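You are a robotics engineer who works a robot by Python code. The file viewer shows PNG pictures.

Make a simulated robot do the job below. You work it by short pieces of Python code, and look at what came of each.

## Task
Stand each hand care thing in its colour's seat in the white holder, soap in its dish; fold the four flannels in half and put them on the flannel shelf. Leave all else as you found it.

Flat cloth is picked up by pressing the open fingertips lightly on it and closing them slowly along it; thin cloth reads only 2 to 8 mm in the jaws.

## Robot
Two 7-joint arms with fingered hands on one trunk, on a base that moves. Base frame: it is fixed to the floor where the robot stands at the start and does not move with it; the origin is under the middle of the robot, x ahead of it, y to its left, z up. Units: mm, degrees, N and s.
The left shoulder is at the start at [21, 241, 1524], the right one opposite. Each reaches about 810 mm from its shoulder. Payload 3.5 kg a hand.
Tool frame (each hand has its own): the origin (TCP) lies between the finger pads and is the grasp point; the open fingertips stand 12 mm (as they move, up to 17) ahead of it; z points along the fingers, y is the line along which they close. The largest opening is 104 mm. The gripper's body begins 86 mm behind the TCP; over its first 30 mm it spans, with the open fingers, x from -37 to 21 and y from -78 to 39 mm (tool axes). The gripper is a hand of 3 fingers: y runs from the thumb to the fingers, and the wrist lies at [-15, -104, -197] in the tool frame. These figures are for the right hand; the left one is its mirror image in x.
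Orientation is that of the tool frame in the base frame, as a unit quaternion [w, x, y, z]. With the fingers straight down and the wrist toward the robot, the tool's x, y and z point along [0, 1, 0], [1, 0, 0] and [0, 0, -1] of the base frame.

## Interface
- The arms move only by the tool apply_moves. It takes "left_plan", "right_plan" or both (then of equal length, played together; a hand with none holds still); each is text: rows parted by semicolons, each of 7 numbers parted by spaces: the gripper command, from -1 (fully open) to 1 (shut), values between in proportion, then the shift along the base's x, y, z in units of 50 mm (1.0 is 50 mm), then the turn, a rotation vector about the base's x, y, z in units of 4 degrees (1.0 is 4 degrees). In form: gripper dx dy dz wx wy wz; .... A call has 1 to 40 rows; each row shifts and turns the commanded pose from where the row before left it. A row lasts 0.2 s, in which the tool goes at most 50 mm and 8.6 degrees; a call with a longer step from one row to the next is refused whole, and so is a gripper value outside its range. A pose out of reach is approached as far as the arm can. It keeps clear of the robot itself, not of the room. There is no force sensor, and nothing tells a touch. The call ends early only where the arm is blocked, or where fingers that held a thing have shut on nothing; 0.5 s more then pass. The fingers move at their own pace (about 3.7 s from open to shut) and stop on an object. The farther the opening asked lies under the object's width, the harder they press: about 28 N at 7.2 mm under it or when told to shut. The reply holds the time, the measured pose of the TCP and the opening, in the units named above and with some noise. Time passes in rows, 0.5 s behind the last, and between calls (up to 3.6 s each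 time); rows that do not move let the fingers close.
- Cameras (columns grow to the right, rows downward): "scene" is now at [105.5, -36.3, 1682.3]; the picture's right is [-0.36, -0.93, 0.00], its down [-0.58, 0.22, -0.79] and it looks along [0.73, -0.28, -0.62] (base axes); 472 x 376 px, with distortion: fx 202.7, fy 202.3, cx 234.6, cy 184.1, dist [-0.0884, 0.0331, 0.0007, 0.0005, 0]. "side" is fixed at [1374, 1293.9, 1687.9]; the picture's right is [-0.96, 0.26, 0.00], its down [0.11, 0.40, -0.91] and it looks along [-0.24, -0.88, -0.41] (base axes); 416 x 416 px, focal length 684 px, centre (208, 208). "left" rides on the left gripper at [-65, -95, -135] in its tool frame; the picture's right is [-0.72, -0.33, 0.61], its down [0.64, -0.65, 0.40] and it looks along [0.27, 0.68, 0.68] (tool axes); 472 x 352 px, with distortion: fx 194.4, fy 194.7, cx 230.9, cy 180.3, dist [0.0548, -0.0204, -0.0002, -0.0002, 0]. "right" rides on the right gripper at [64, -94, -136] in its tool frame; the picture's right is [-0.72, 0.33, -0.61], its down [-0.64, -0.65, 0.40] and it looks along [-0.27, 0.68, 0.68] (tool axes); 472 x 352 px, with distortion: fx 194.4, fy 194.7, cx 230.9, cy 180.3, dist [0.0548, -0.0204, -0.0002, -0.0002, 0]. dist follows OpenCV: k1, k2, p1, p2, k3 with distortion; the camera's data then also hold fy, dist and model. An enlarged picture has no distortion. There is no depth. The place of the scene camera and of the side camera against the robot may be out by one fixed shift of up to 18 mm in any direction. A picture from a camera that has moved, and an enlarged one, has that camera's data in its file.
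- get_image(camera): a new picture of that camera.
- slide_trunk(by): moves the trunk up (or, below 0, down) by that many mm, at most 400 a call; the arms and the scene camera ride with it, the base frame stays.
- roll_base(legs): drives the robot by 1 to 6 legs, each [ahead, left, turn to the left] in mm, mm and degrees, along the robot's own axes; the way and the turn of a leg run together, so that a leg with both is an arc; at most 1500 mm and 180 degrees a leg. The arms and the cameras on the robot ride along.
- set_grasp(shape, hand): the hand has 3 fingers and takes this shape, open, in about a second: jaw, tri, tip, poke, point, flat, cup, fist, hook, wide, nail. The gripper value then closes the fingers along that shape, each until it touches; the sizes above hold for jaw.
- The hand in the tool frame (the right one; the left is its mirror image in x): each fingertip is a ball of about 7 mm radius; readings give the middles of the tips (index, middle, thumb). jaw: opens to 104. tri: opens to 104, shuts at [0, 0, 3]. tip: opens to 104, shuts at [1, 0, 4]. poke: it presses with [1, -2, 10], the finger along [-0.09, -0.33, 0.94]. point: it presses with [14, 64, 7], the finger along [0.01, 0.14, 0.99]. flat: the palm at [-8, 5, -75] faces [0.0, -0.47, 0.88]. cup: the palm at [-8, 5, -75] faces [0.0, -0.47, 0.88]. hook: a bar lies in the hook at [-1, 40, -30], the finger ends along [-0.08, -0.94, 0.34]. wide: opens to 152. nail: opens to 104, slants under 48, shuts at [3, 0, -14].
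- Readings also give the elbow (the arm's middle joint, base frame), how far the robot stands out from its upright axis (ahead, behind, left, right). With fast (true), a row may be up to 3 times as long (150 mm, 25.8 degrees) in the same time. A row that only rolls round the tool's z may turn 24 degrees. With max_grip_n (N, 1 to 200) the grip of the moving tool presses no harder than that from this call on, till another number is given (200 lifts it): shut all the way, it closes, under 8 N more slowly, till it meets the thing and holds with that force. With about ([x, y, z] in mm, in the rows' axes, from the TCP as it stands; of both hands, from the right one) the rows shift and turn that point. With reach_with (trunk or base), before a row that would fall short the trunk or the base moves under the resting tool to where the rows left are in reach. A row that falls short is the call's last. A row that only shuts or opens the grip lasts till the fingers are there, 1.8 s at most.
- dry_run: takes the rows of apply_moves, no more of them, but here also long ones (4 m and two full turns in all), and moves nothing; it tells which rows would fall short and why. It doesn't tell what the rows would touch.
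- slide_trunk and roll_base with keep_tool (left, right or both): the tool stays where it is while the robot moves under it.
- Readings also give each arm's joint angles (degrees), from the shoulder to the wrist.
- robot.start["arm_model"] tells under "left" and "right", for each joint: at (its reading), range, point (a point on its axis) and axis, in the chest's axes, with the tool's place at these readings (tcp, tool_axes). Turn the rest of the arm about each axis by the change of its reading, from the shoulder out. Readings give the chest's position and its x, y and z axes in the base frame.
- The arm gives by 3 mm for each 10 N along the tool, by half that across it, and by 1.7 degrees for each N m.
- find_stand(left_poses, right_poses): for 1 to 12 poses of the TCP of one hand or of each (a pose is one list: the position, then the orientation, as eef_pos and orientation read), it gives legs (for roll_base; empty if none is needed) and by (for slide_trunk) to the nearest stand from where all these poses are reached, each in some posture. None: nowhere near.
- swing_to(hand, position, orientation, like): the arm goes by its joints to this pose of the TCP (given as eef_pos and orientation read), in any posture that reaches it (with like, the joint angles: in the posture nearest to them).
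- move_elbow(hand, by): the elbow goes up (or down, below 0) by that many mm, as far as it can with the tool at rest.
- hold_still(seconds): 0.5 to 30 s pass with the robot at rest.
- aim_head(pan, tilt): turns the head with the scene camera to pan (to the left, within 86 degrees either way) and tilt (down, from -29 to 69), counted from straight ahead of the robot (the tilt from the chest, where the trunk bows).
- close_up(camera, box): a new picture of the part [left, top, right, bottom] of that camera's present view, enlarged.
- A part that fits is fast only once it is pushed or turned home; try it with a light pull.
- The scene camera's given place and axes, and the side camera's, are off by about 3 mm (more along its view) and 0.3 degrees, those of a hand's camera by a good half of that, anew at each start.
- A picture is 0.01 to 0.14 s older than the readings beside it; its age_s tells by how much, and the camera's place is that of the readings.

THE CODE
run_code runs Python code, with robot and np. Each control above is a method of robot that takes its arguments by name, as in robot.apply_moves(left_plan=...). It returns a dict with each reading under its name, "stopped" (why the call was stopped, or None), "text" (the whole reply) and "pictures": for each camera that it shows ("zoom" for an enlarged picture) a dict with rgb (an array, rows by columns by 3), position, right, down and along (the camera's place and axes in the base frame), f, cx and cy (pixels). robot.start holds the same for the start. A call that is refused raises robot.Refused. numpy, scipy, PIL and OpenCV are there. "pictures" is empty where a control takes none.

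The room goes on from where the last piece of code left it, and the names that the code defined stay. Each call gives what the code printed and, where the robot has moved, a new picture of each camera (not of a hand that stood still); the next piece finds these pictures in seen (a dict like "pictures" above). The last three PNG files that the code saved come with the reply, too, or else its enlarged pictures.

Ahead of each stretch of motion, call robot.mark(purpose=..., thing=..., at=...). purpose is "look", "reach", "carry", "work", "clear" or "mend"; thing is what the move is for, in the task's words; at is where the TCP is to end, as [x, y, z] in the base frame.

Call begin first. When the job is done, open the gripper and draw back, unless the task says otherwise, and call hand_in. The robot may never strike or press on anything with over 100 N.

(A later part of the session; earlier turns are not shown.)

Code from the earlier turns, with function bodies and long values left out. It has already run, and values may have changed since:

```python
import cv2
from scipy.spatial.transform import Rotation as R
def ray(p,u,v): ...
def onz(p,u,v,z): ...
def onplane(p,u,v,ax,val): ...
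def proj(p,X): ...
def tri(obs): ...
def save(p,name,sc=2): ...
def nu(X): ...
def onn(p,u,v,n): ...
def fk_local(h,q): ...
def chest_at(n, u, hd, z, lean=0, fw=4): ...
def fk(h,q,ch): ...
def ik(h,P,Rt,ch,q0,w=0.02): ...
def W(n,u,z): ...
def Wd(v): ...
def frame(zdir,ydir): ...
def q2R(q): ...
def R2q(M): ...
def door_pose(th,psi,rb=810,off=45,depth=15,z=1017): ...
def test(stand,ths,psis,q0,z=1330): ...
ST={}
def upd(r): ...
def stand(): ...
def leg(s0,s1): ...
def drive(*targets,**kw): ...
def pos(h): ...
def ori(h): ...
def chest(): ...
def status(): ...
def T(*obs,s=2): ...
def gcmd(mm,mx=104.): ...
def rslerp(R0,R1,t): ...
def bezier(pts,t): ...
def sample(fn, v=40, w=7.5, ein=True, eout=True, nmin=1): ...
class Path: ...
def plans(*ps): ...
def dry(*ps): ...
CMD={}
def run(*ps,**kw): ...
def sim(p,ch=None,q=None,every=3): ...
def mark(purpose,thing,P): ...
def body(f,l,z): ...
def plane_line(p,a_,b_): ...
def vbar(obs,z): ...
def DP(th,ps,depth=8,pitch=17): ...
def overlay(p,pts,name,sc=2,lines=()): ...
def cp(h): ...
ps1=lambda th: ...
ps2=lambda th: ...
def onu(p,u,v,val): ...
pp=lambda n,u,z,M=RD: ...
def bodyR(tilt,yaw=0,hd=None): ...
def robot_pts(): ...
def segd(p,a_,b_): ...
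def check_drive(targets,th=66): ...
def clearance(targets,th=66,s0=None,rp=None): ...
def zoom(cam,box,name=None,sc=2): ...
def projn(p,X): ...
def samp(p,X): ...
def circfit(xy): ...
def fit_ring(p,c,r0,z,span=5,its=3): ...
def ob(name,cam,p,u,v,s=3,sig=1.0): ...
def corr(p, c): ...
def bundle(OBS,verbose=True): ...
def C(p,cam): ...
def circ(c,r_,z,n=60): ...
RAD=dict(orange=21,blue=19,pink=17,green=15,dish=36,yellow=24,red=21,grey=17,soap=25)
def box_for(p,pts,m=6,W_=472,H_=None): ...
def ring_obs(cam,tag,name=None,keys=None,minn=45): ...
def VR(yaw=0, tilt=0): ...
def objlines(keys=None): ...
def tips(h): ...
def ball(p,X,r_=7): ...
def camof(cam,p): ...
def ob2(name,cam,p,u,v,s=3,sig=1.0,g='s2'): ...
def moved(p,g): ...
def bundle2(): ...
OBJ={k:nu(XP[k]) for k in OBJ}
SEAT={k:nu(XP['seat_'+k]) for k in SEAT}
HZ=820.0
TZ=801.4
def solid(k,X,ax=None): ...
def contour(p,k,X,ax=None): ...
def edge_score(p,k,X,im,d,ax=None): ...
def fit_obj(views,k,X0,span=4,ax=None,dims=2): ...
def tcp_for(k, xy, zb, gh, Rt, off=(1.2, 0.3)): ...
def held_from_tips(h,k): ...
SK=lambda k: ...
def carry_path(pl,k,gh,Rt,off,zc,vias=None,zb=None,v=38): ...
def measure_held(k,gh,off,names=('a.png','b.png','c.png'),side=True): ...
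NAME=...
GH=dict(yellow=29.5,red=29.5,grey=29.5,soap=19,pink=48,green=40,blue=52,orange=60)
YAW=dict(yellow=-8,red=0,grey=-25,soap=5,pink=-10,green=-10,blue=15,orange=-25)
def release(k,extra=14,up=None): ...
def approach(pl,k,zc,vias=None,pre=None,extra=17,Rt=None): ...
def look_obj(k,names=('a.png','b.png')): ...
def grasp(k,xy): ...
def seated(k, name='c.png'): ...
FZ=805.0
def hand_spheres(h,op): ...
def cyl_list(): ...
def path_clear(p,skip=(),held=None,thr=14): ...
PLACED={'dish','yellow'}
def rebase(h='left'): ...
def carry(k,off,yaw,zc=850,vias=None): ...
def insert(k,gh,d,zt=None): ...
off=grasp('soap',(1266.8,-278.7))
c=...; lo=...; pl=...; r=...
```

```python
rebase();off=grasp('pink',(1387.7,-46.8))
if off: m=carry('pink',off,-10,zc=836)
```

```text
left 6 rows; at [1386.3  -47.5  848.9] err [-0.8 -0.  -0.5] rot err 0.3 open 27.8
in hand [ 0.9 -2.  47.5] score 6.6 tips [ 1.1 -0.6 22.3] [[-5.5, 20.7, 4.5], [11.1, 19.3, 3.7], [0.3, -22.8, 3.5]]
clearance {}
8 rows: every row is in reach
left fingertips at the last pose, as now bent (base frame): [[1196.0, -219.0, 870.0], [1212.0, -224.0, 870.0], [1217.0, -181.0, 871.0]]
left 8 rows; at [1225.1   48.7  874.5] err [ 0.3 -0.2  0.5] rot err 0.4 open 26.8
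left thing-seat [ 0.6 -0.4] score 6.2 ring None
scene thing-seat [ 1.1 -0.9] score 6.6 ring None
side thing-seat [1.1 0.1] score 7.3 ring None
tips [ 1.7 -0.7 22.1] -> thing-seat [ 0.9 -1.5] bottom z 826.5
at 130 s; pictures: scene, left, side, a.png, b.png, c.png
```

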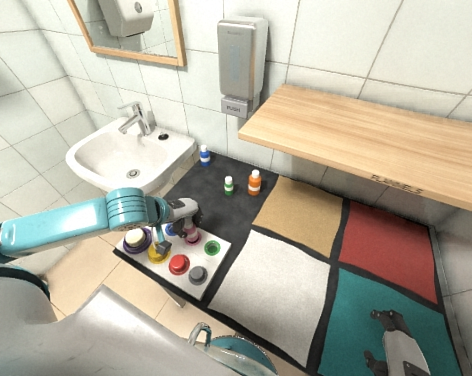

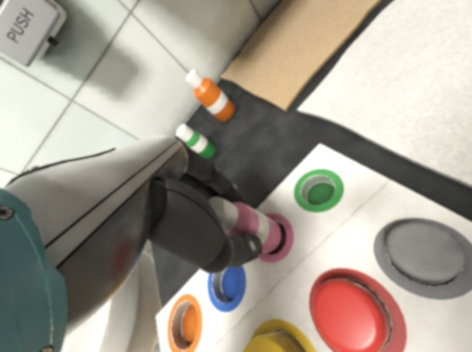

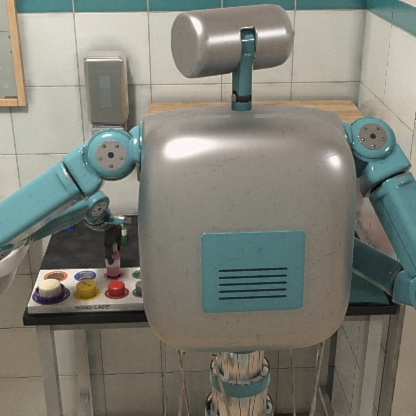

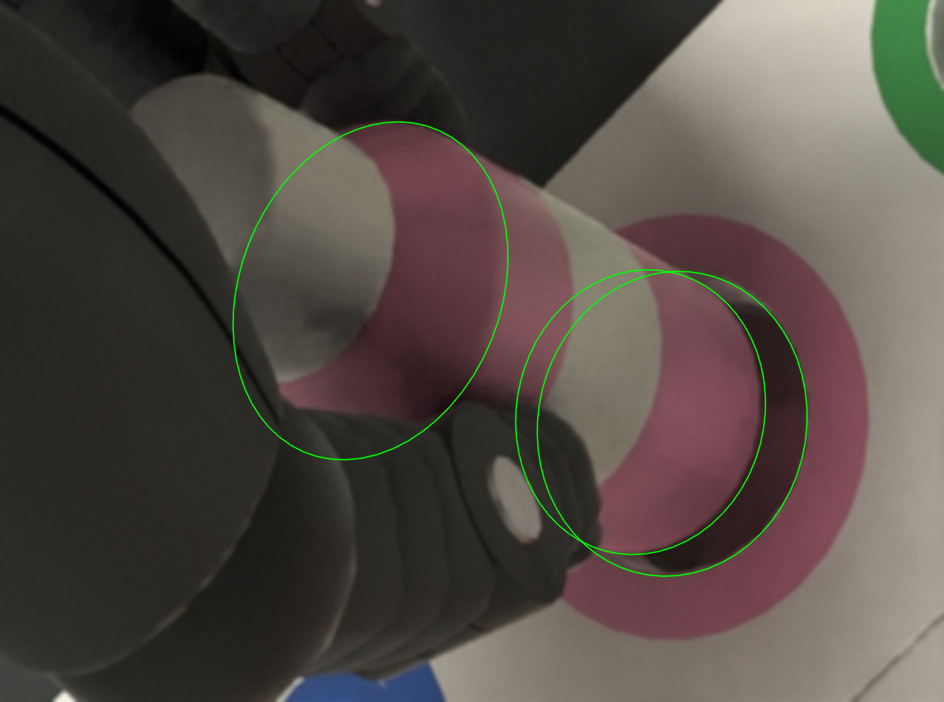

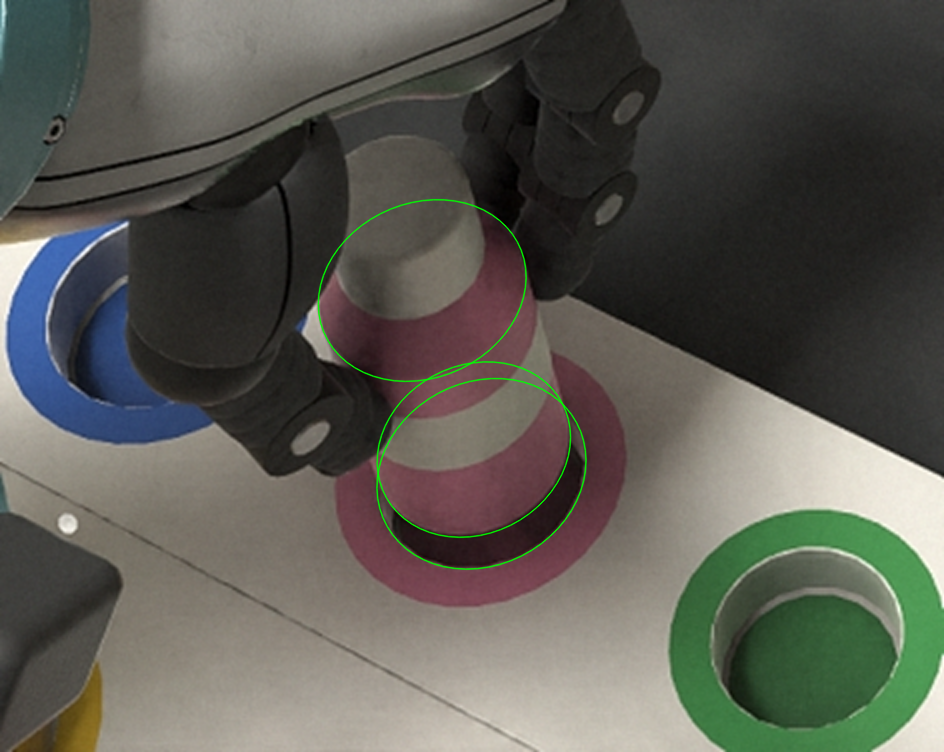

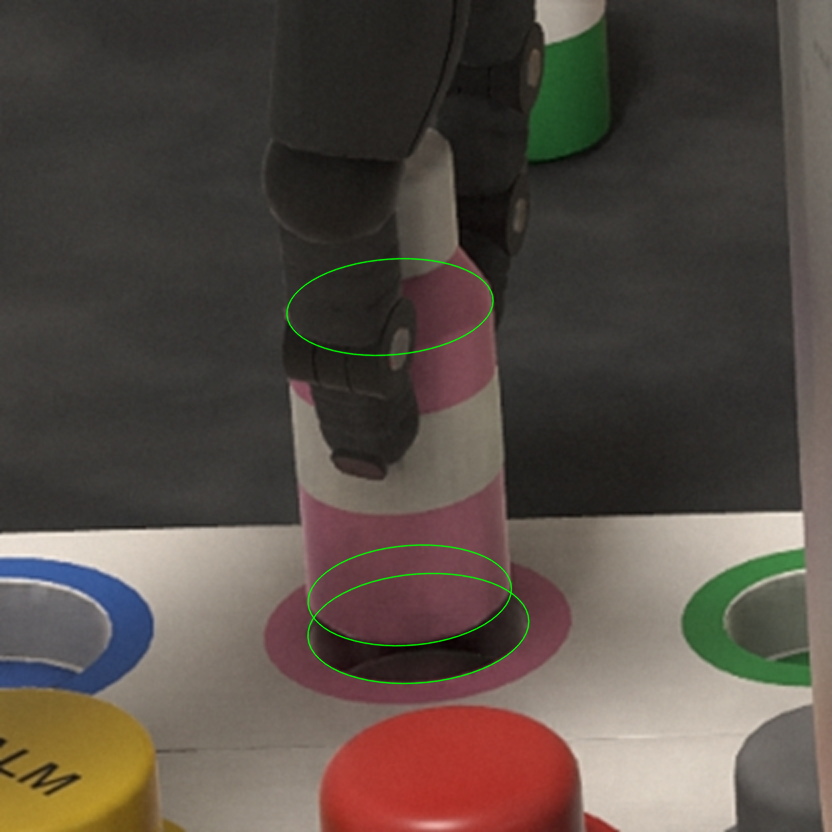

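```python
def nxt(k,d,k2,zc,vias=None,extra=16):
    global lo
    if not insert(k,GH[k],d): print('insert doubtful');return
    PLACED.add(k)
    pl=release(k,extra=14);approach(pl,k2,zc,vias=vias,extra=extra)
    c=path_clear(pl,skip=());r=dry(pl)
    if c>2 and r['text'].startswith('every'):
        mark("reach",NAME[k2],pl.end[0]);run(pl)
        lo=look_obj(k2);seated(k)
YAW['green']=-4
nxt('pink',(0.9,-0.4),'green',918)
```

```text
left 5 rows; at [1223.5   49.3  853.9] err [-0.8  0.3  0.3] rot err 0.3 open 26.8
tip change 0.0
left 1 rows; at [1223.5   49.7  853.4] err [-0.7  0.6 -0.2] rot err 0.3 open 46.0
clearance {'greencap': 16, 'pink': 3, 'pinkcap': 8}
10 rows: every row is in reach
left fingertips at the last pose, as now bent (base frame): [[1144.0, -445.0, 891.0], [1160.0, -449.0, 891.0], [1167.0, -386.0, 892.0]]
left 10 rows; at [1218.9 -171.2  895.6] err [-0.5  0.1  0.2] rot err 0.2 open 46.0
left green [1219.6 -171. ] d [-0.2  0.5] score 7.8
scene green [1219.4 -170.3] d [-0.5  1.2] score 7.6
at 135 s; pictures: scene, left, side, a.png, b.png, c.png
```

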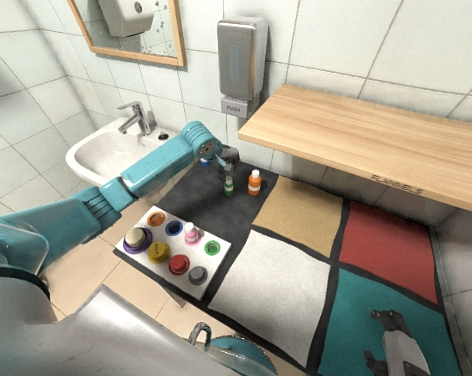

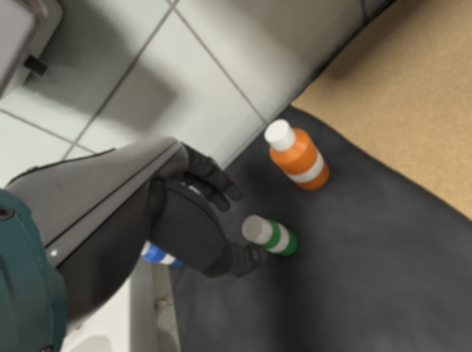

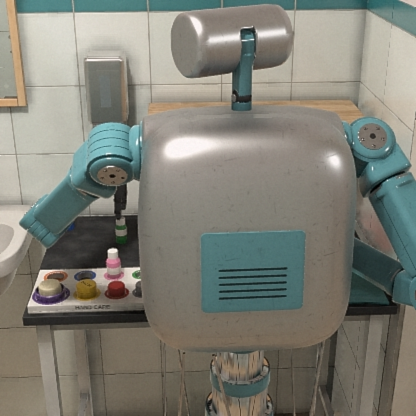

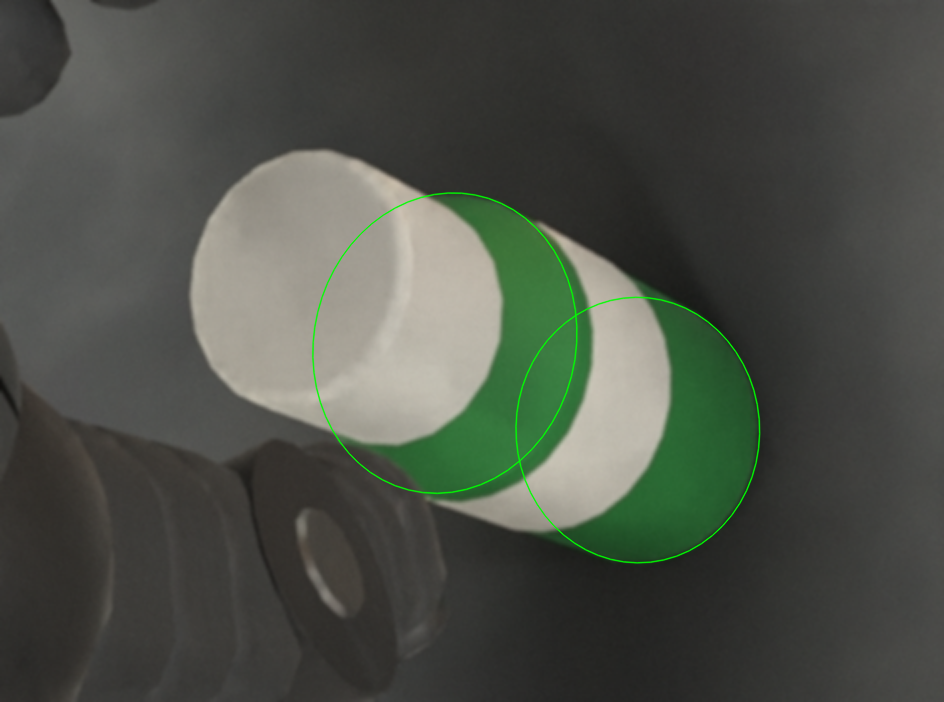

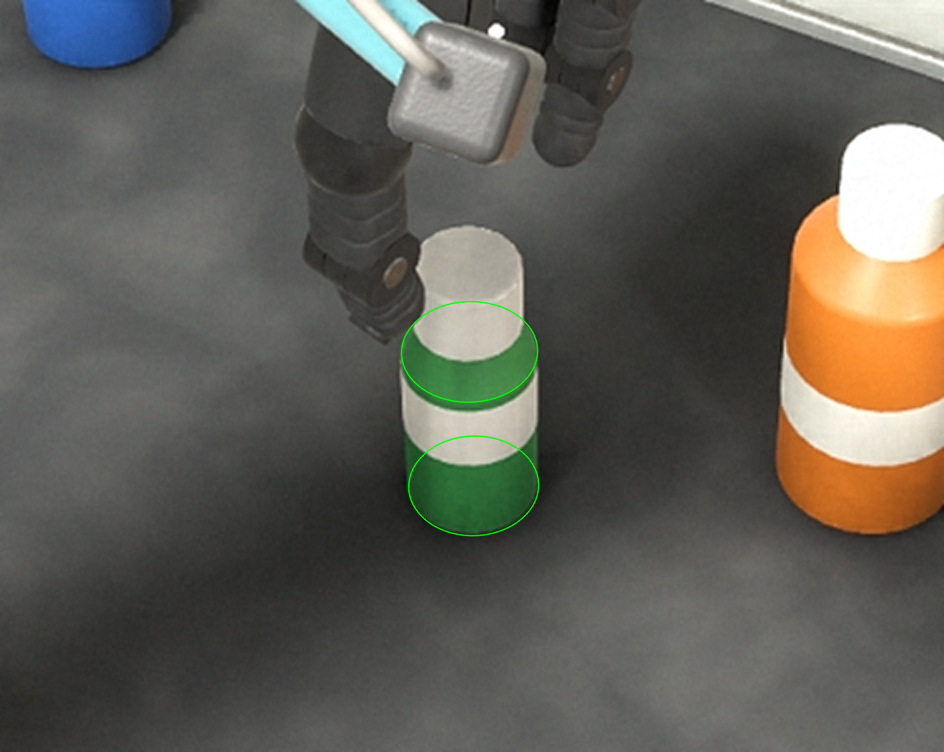

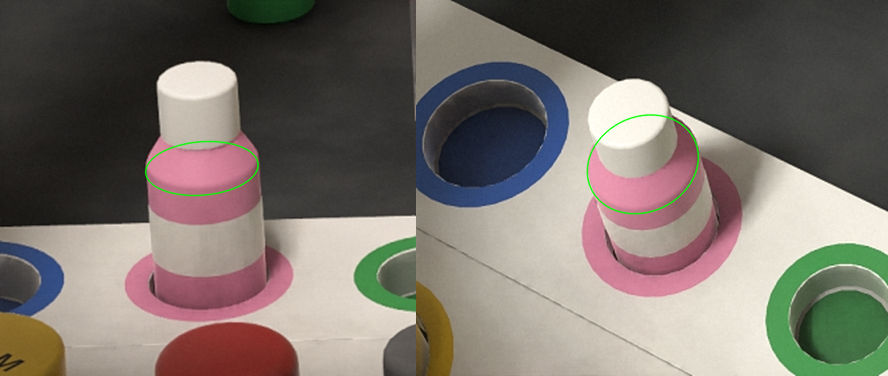

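```python
rebase();off=grasp('green',(1219.6,-170.8))
if off: m=carry('green',off,-8,zc=834,vias=[W(1160,-60,885)])
```

```text
left 6 rows; at [1219. -171.  841.] err [-0.   0.5 -0.4] rot err 0.3 open 19.5
in hand [ 0.3 -2.3 39.6] score 6.4 tips [ 0.8 -1.7 20.4] [[-6.6, 17.3, 5.0], [11.2, 15.8, 4.2], [-0.5, -22.1, 3.6]]
clearance {}
9 rows: every row is in reach
left fingertips at the last pose, as now bent (base frame): [[1130.0, -202.0, 861.0], [1148.0, -207.0, 862.0], [1150.0, -168.0, 863.0]]
left 9 rows; at [1157.6   49.6  865.6] err [ 0.3  0.4 -0.4] rot err 0.2 open 21.1
left thing-seat [ 0.8 -0.1] score 5.5 ring None
scene thing-seat [ 0.8 -0.3] score 6.1 ring None
side thing-seat [ 1.1 -0.6] score 4.2 ring None
tips [ 1.7 -2.  20.2] -> thing-seat [1.6 0. ] bottom z 825.6
at 140 s; pictures: scene, left, side, a.png, b.png, c.png
```

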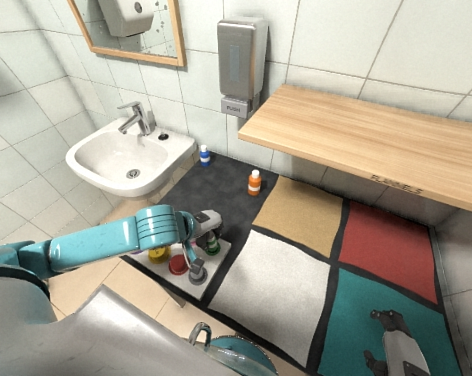

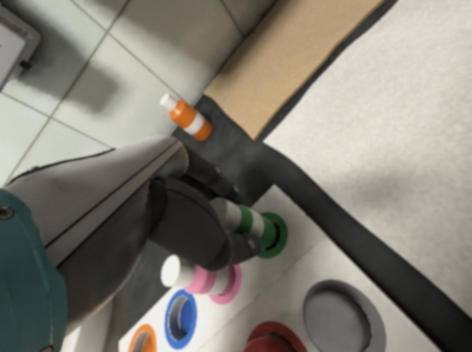

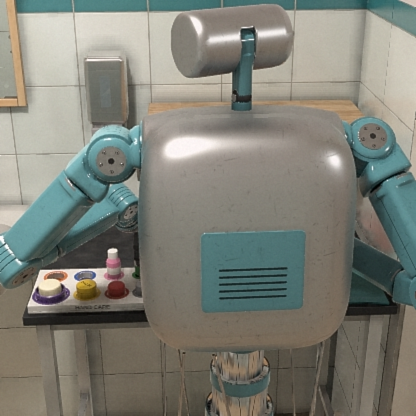

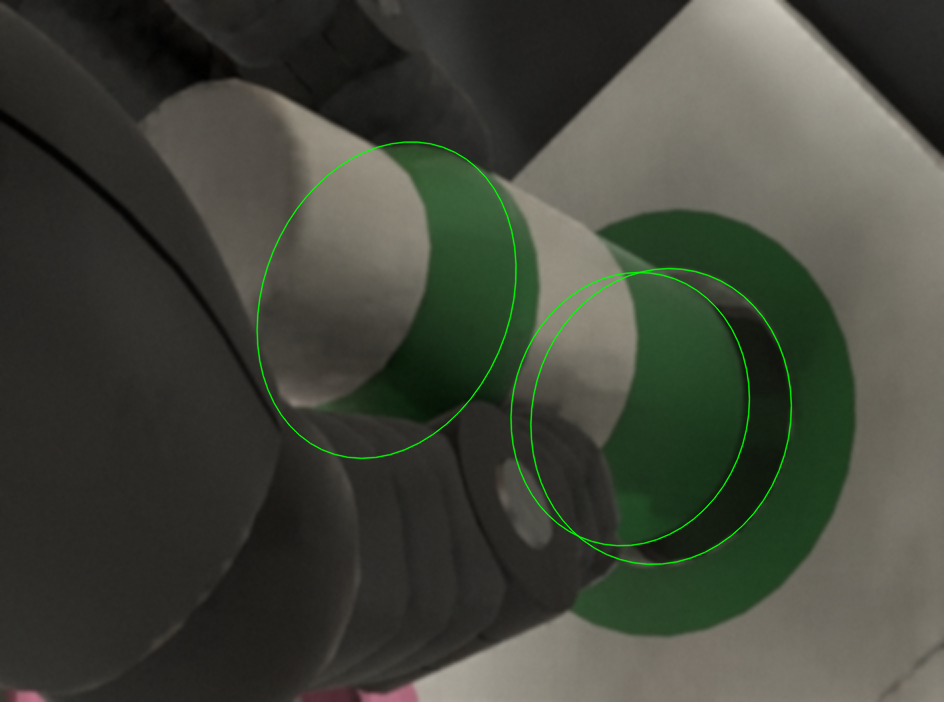

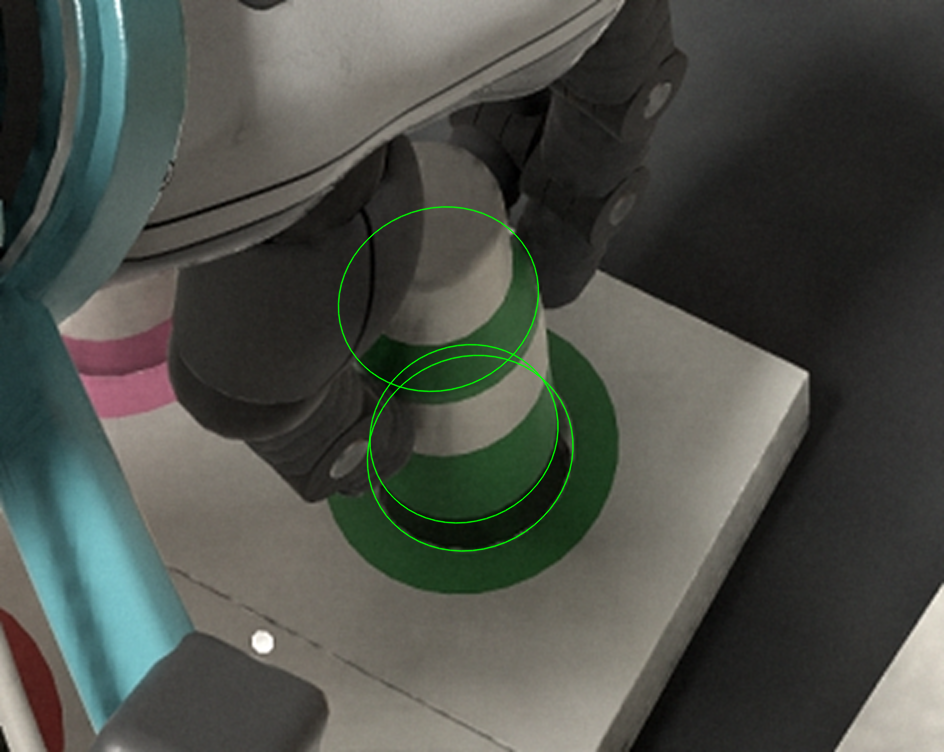

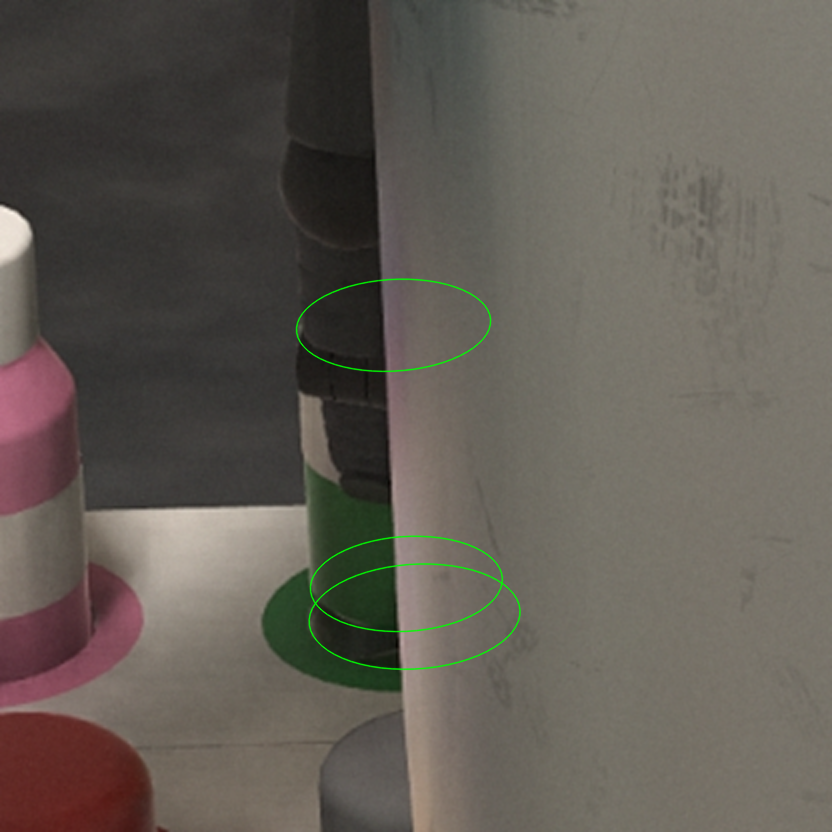

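```python
YAW['blue']=6
nxt('green',(0.8,-0.2),'blue',925,vias=[W(1250,-30,935),W(1370,-100,925)])
```

```text
left 5 rows; at [1156.6   49.2  846.1] err [-0.2 -0.6  0.5] rot err 0.3 open 19.2
tip change 1.2000000000000002
left 1 rows; at [1156.7   49.2  846.2] err [-0.1 -0.6  0.6] rot err 0.3 open 43.7
clearance {'bluecap': 16, 'green': 3, 'greencap': 7, 'grey': 30, 'pinkcap': 21, 'wall': 20}
15 rows: every row is in reach
left fingertips at the last pose, as now bent (base frame): [[1288.0, -574.0, 907.0], [1305.0, -576.0, 907.0], [1300.0, -516.0, 908.0]]
left 15 rows; at [1382.2 -268.7  910.6] err [ 0.2 -0.1  0.7] rot err 0.2 open 52.8
left blue [1382.  -269.5] d [-0.5 -0.8] score 6.7
scene blue [1382. -268.] d [-0.5  0.7] score 6.9
at 146 s; pictures: scene, left, side, a.png, b.png, c.png
```

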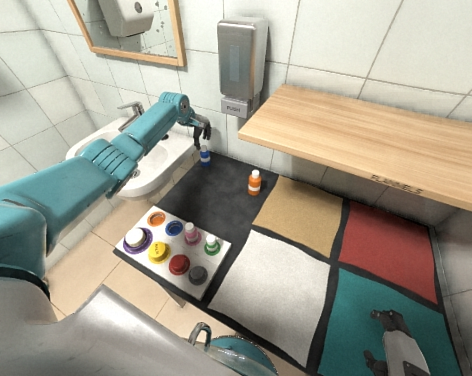

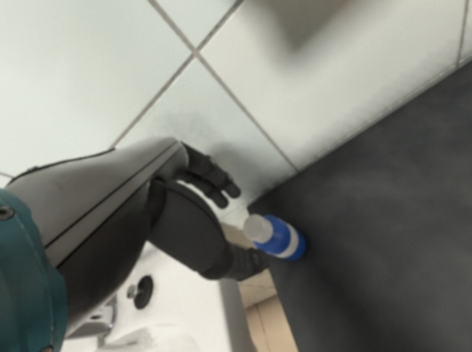

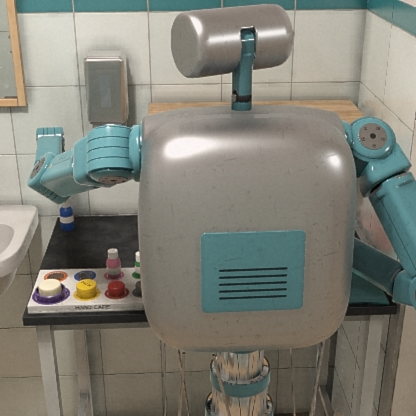

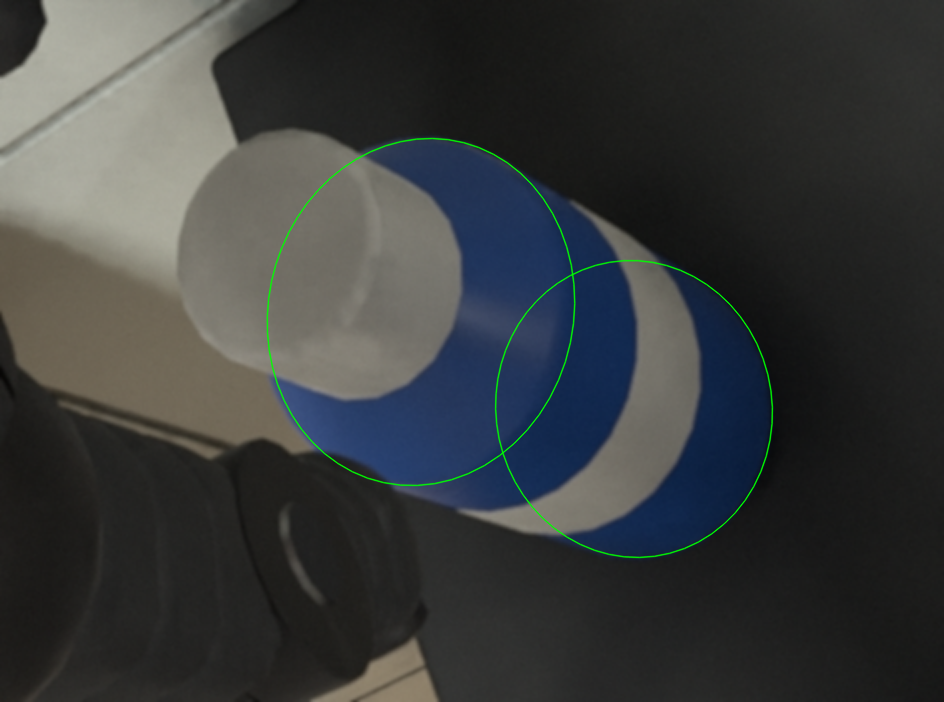

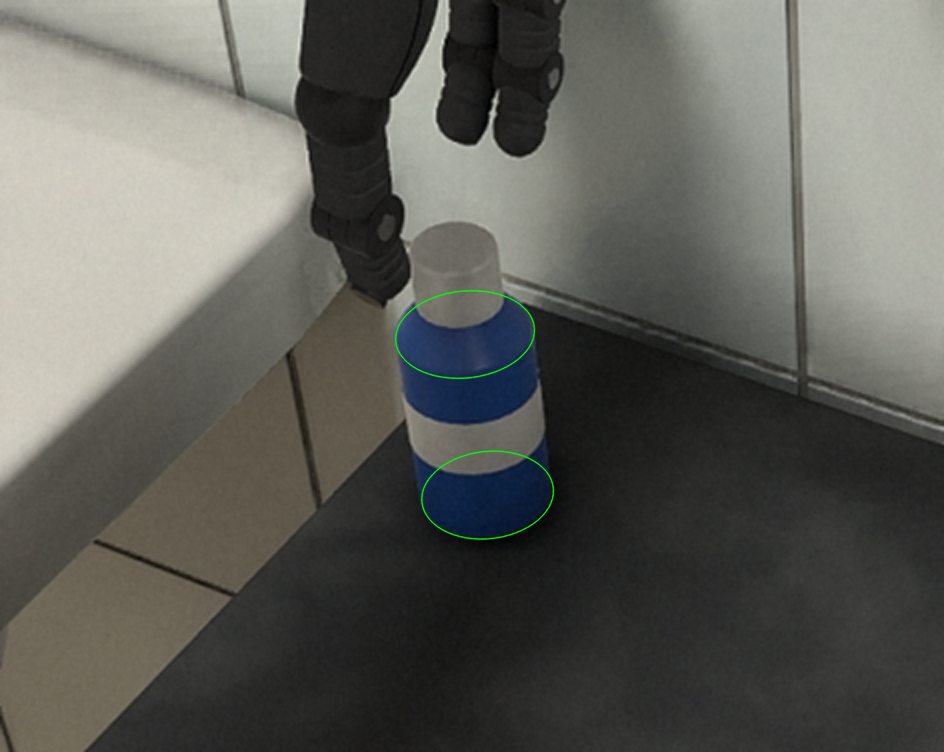

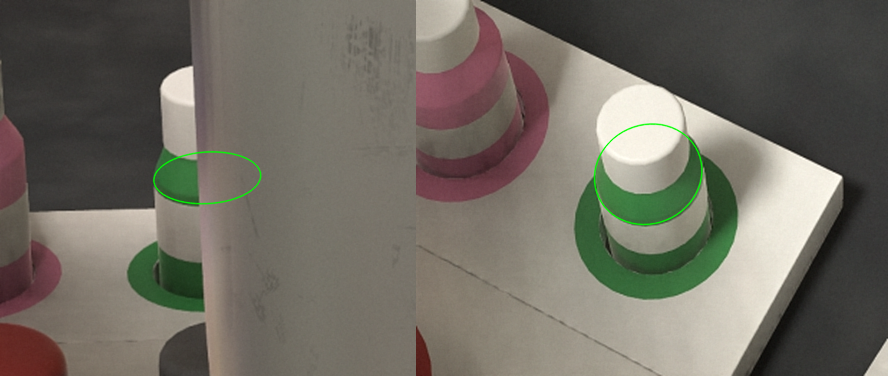

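```python
rebase();r=dry(cp('left').to(tcp_for('blue',(1382,-268.8),TZ,GH['blue'],CMD['left'][1]),v=18))
if r['text'].startswith('every'):
    off=grasp('blue',(1382,-268.8))
    if off: m=carry('blue',off,-4,zc=836)
```

```text
5 rows: every row is in reach
left fingertips at the last pose, as now bent (base frame): [[1287.0, -579.0, 849.0], [1303.0, -580.0, 849.0], [1299.0, -511.0, 850.0]]
left 6 rows; at [1381.3 -269.5  853. ] err [-0.3  0.1 -0.4] rot err 0.2 open 31.7
in hand [ 0.2 -0.8 51.6] score 5.9 tips [ 1.  -0.1 24.1] [[-5.9, 23.0, 3.3], [10.8, 21.9, 4.4], [0.2, -24.1, 3.4]]
clearance {'wall': 25}
11 rows: every row is in reach
left fingertips at the last pose, as now bent (base frame): [[1268.0, -238.0, 874.0], [1285.0, -242.0, 874.0], [1287.0, -195.0, 875.0]]
left 11 rows; at [1298.5   48.9  878.6] err [ 0.6 -0.3  0.6] rot err 0.2 open 31.2
left thing-seat [ 0.9 -0.3] score 5.3 ring None
scene thing-seat [ 1.1 -0.5] score 5.8 ring None
side thing-seat [ 1.4 -0. ] score 6.3 ring None
tips [ 1.  -0.1 24.1] -> thing-seat [ 1.3 -1. ] bottom z 826.6
at 152 s; pictures: scene, left, side, a.png, b.png, c.png
```

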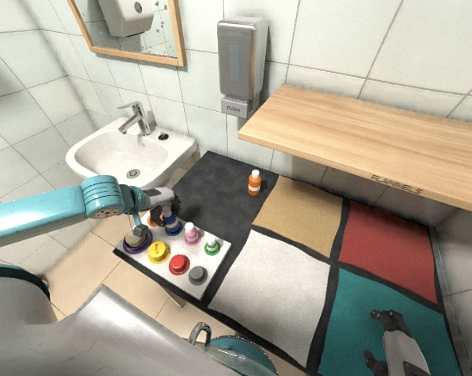

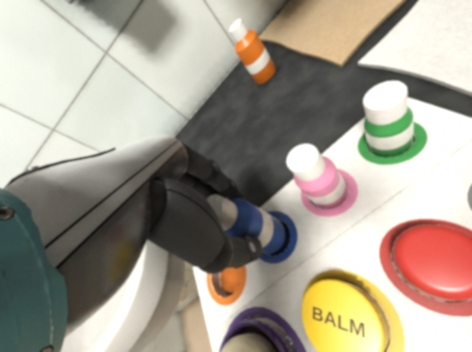

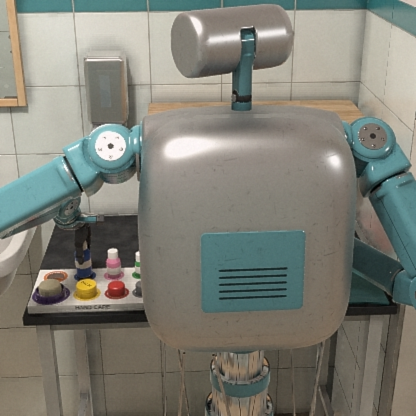

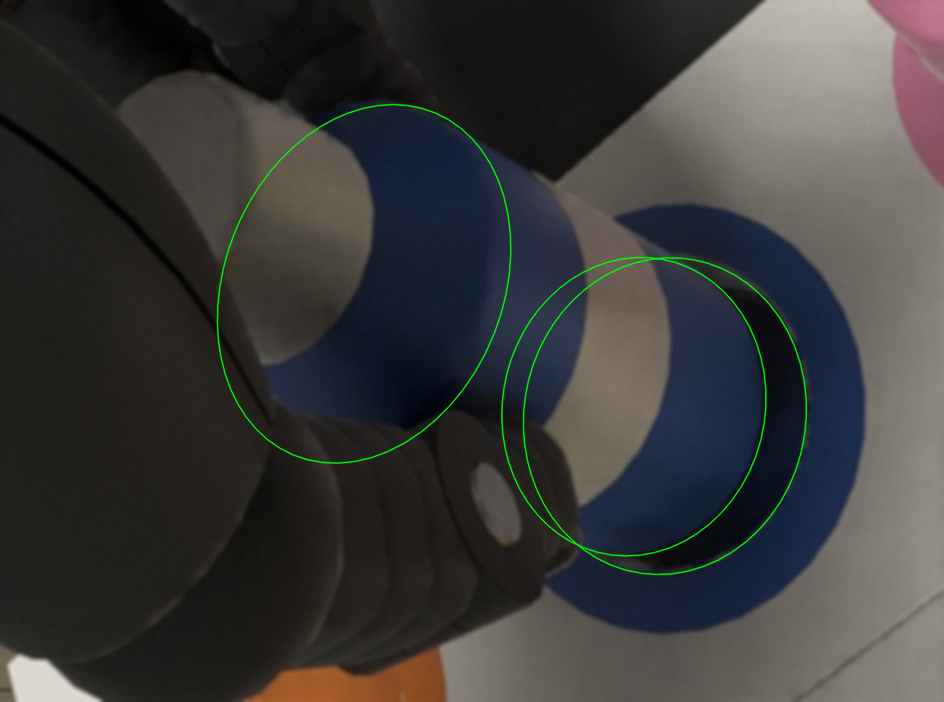

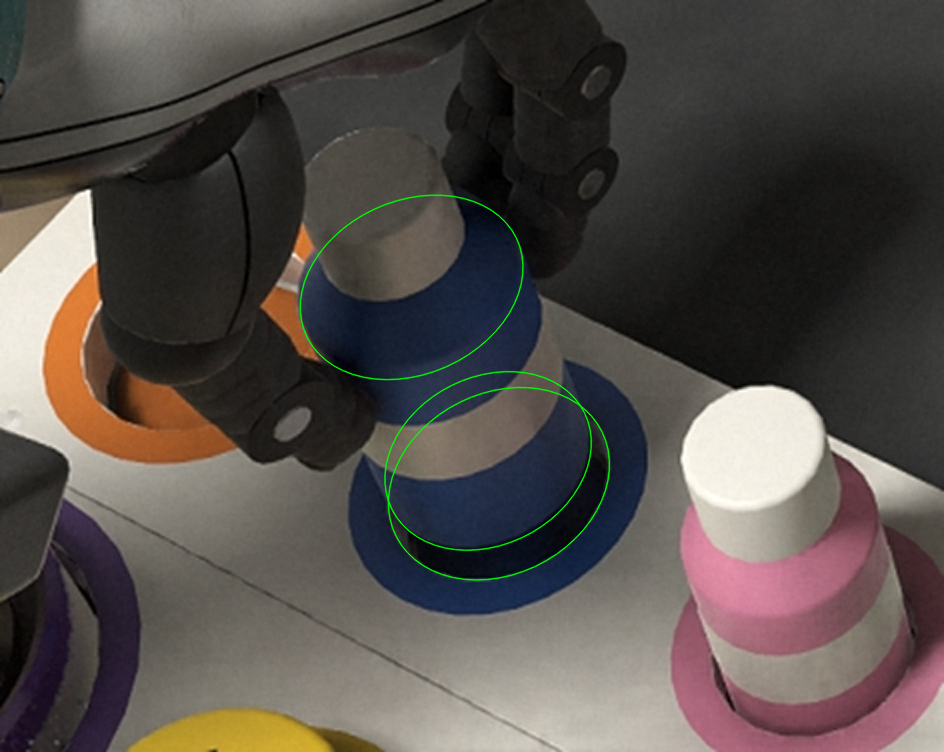

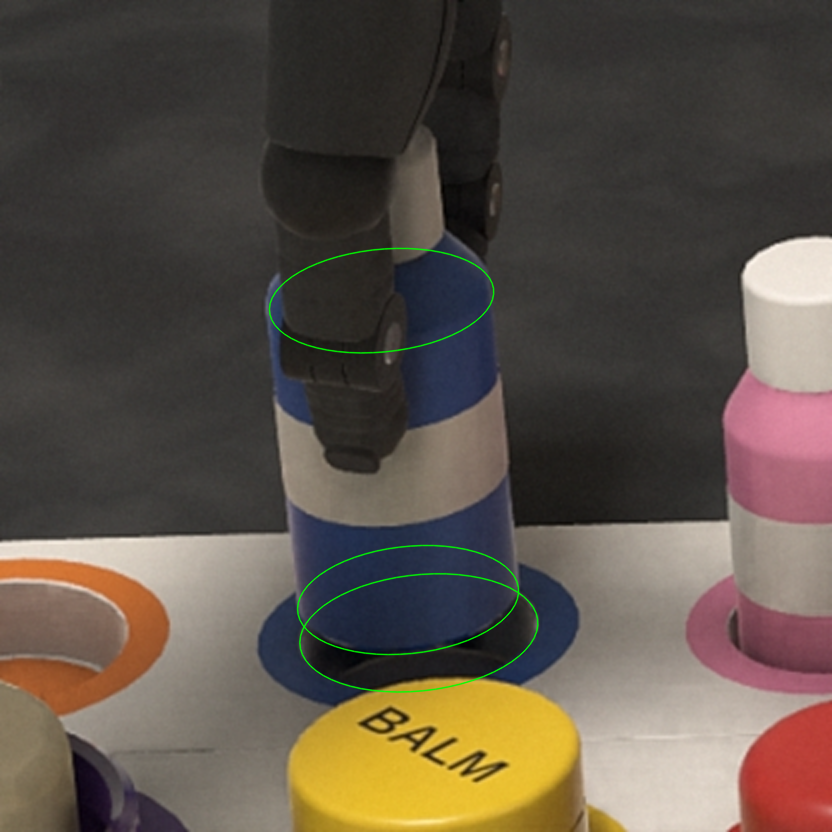

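```python
YAW['orange']=-40
if insert('blue',GH['blue'],(1.1,-0.3)):
    PLACED.add('blue')
    pl=release('blue',extra=14)
    Rt=VR(-40);Pp=tcp_for('orange',OBJ['orange'],TZ,GH['orange'],Rt);Pp[2]=919
    pl.to(Pp,Rt,g=gcmd(58),via=[pl.end[0]+[0,0,12],W(1260,-110,925),W(1170,-200,922)],ein=False,rt=(.1,.7),gt=(.15,.3))
    c=path_clear(pl);r=dry(pl);sim(pl)
    if c>2 and r['text'].startswith('every'):
        mark("reach",NAME['orange'],pl.end[0]);run(pl)
        lo=look_obj('orange');seated('blue')
```

```text
left 5 rows; at [1296.8   48.8  857.8] err [-0.6 -0.4  0.2] rot err 0.1 open 31.2
tip change 0.0
left 1 rows; at [1297.    49.2  857.5] err [-0.5 -0.  -0.1] rot err 0.1 open 50.7
clearance {'blue': 4, 'bluecap': 10, 'orangecap': 9, 'yellow': 24, 'shelf': 29, 'disp': 15}
12 rows: every row is in reach
left fingertips at the last pose, as now bent (base frame): [[1041.0, -460.0, 915.0], [1052.0, -473.0, 915.0], [1098.0, -424.0, 916.0]]
0 [1297.4   49.2  869.2] [-30.  63.   7. 132.  30. -52.  39.] e 0 0 elb [1454.  393. 1116.] wr [1320.  152. 1067.]
3 [1289.    20.4  918.5] [-22.  71.   7. 133.  43. -55.  35.] e 0 0 elb [1470.  356. 1144.] wr [1321.  121. 1116.]
6 [1242.6  -87.7  922.6] [ 25.  53. -21. 110.  56. -66.   2.] e 0 0 elb [1418.  249. 1071.] wr [1305.   -2. 1120.]
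9 [1175.7 -185.2  921.3] [ 47.  34. -32.  83.  58. -70. -18.] e 0 0 elb [1340.  146. 1065.] wr [1254. -115. 1119.]
11 [1140.1 -216.   919. ] [ 53.  26. -35.  74.  55. -68. -19.] e 0 0 elb [1305.  117. 1071.] wr [1219. -146. 1116.]
left 12 rows; at [1139.  -216.   918.6] err [-1.  -0.1 -0.4] rot err 0.2 open 57.7
left orange [1140.8 -216.2] d [-0.   0.7] score 7.4
scene orange [1140.6 -216.2] d [-0.3  0.7] score 9.1
at 157 s; pictures: scene, left, side, a.png, b.png, c.png
```

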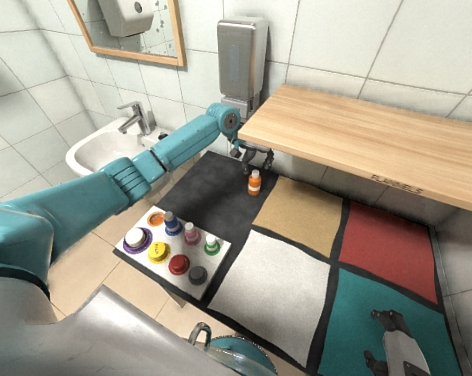

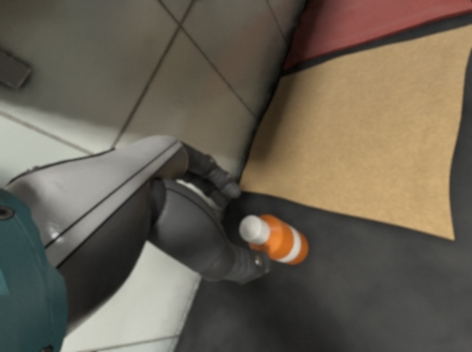

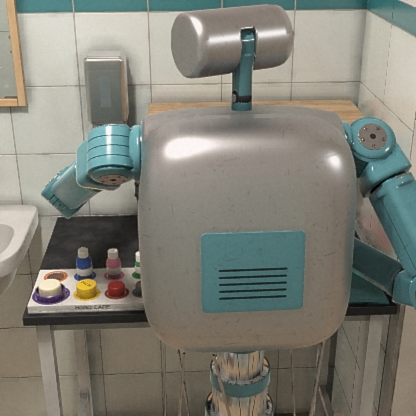

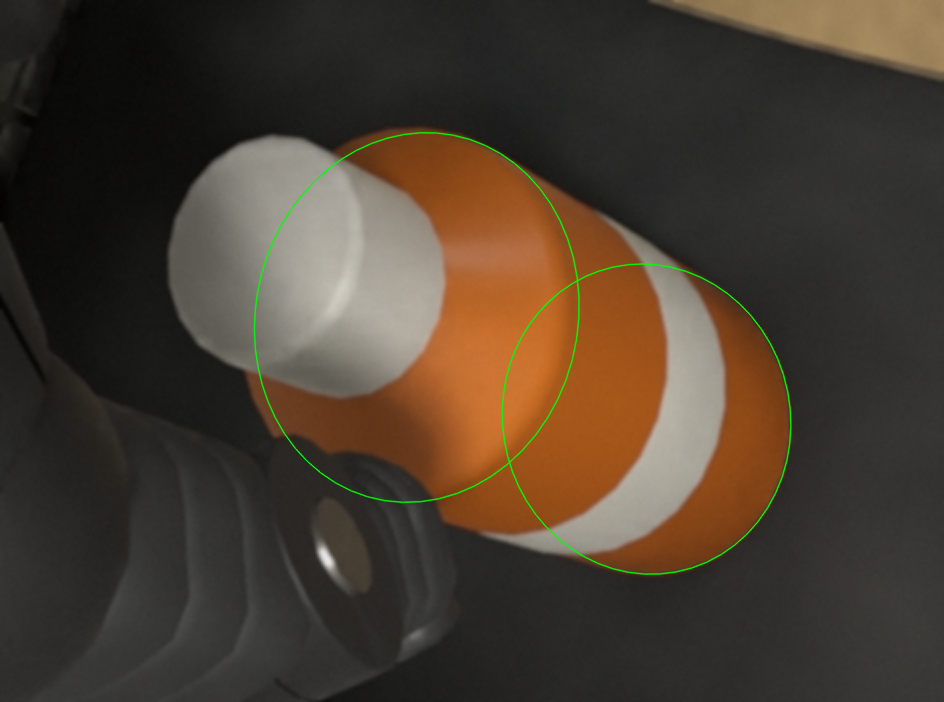

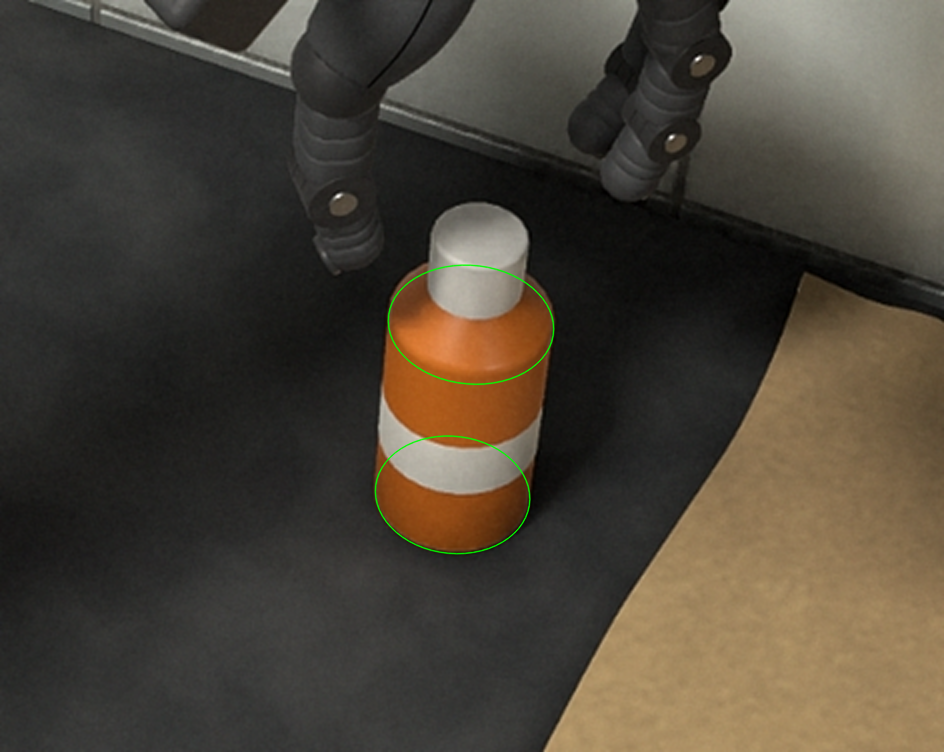

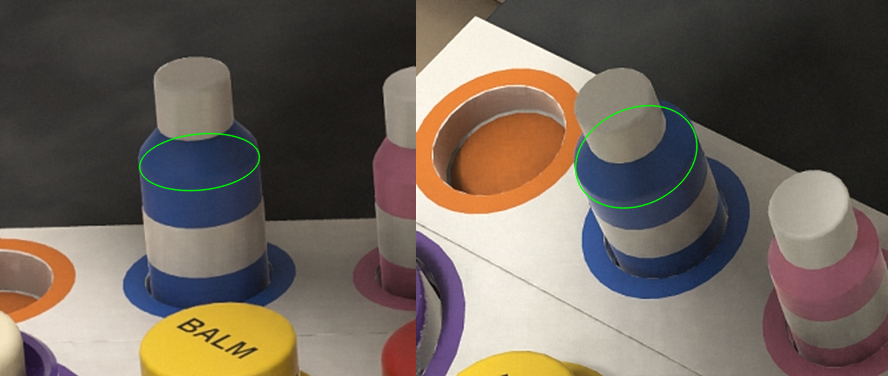

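```python
l_tan=C(zoom('left',[225,0,472,260]),'left')
rebase();off=grasp('orange',(1140.7,-216.2))
if off: m=carry('orange',off,-12,zc=834,vias=[W(1230,-110,885),W(1375,-70,900)])
```

```text
left 6 rows; at [1140.4 -216.8  861.3] err [ 0.6 -0.3 -0.1] rot err 0.1 open 33.5
in hand [-0.4 -3.3 59.9] score 6.5 tips [ 2.6 -1.2 26.2] [[-6.1, 23.4, 4.8], [11.4, 23.4, 3.9], [0.4, -27.3, 3.4]]
clearance {'disp': 25}
12 rows: every row is in reach
left fingertips at the last pose, as now bent (base frame): [[1336.0, -254.0, 882.0], [1352.0, -261.0, 882.0], [1362.0, -210.0, 883.0]]
left 12 rows; at [1370.2   46.   886.4] err [-0.8  0.1  0.4] rot err 0.2 open 34.3
left thing-seat [-0.1 -1.7] score 6.0 ring (array([-0.3,  0. ]), np.float64(0.4), 29, 0.05)
scene thing-seat [ 0.4 -2.4] score 6.3 ring (array([-0.6,  1.5]), np.float64(-1.5), 12, 0.09)
side thing-seat [ 0.2 -1.4] score 6.7 ring None
tips [ 1.5 -1.  26.3] -> thing-seat [ 0.6 -2.5] bottom z 826.4
at 163 s; pictures: scene, left, side, a.png, b.png, c.png
```

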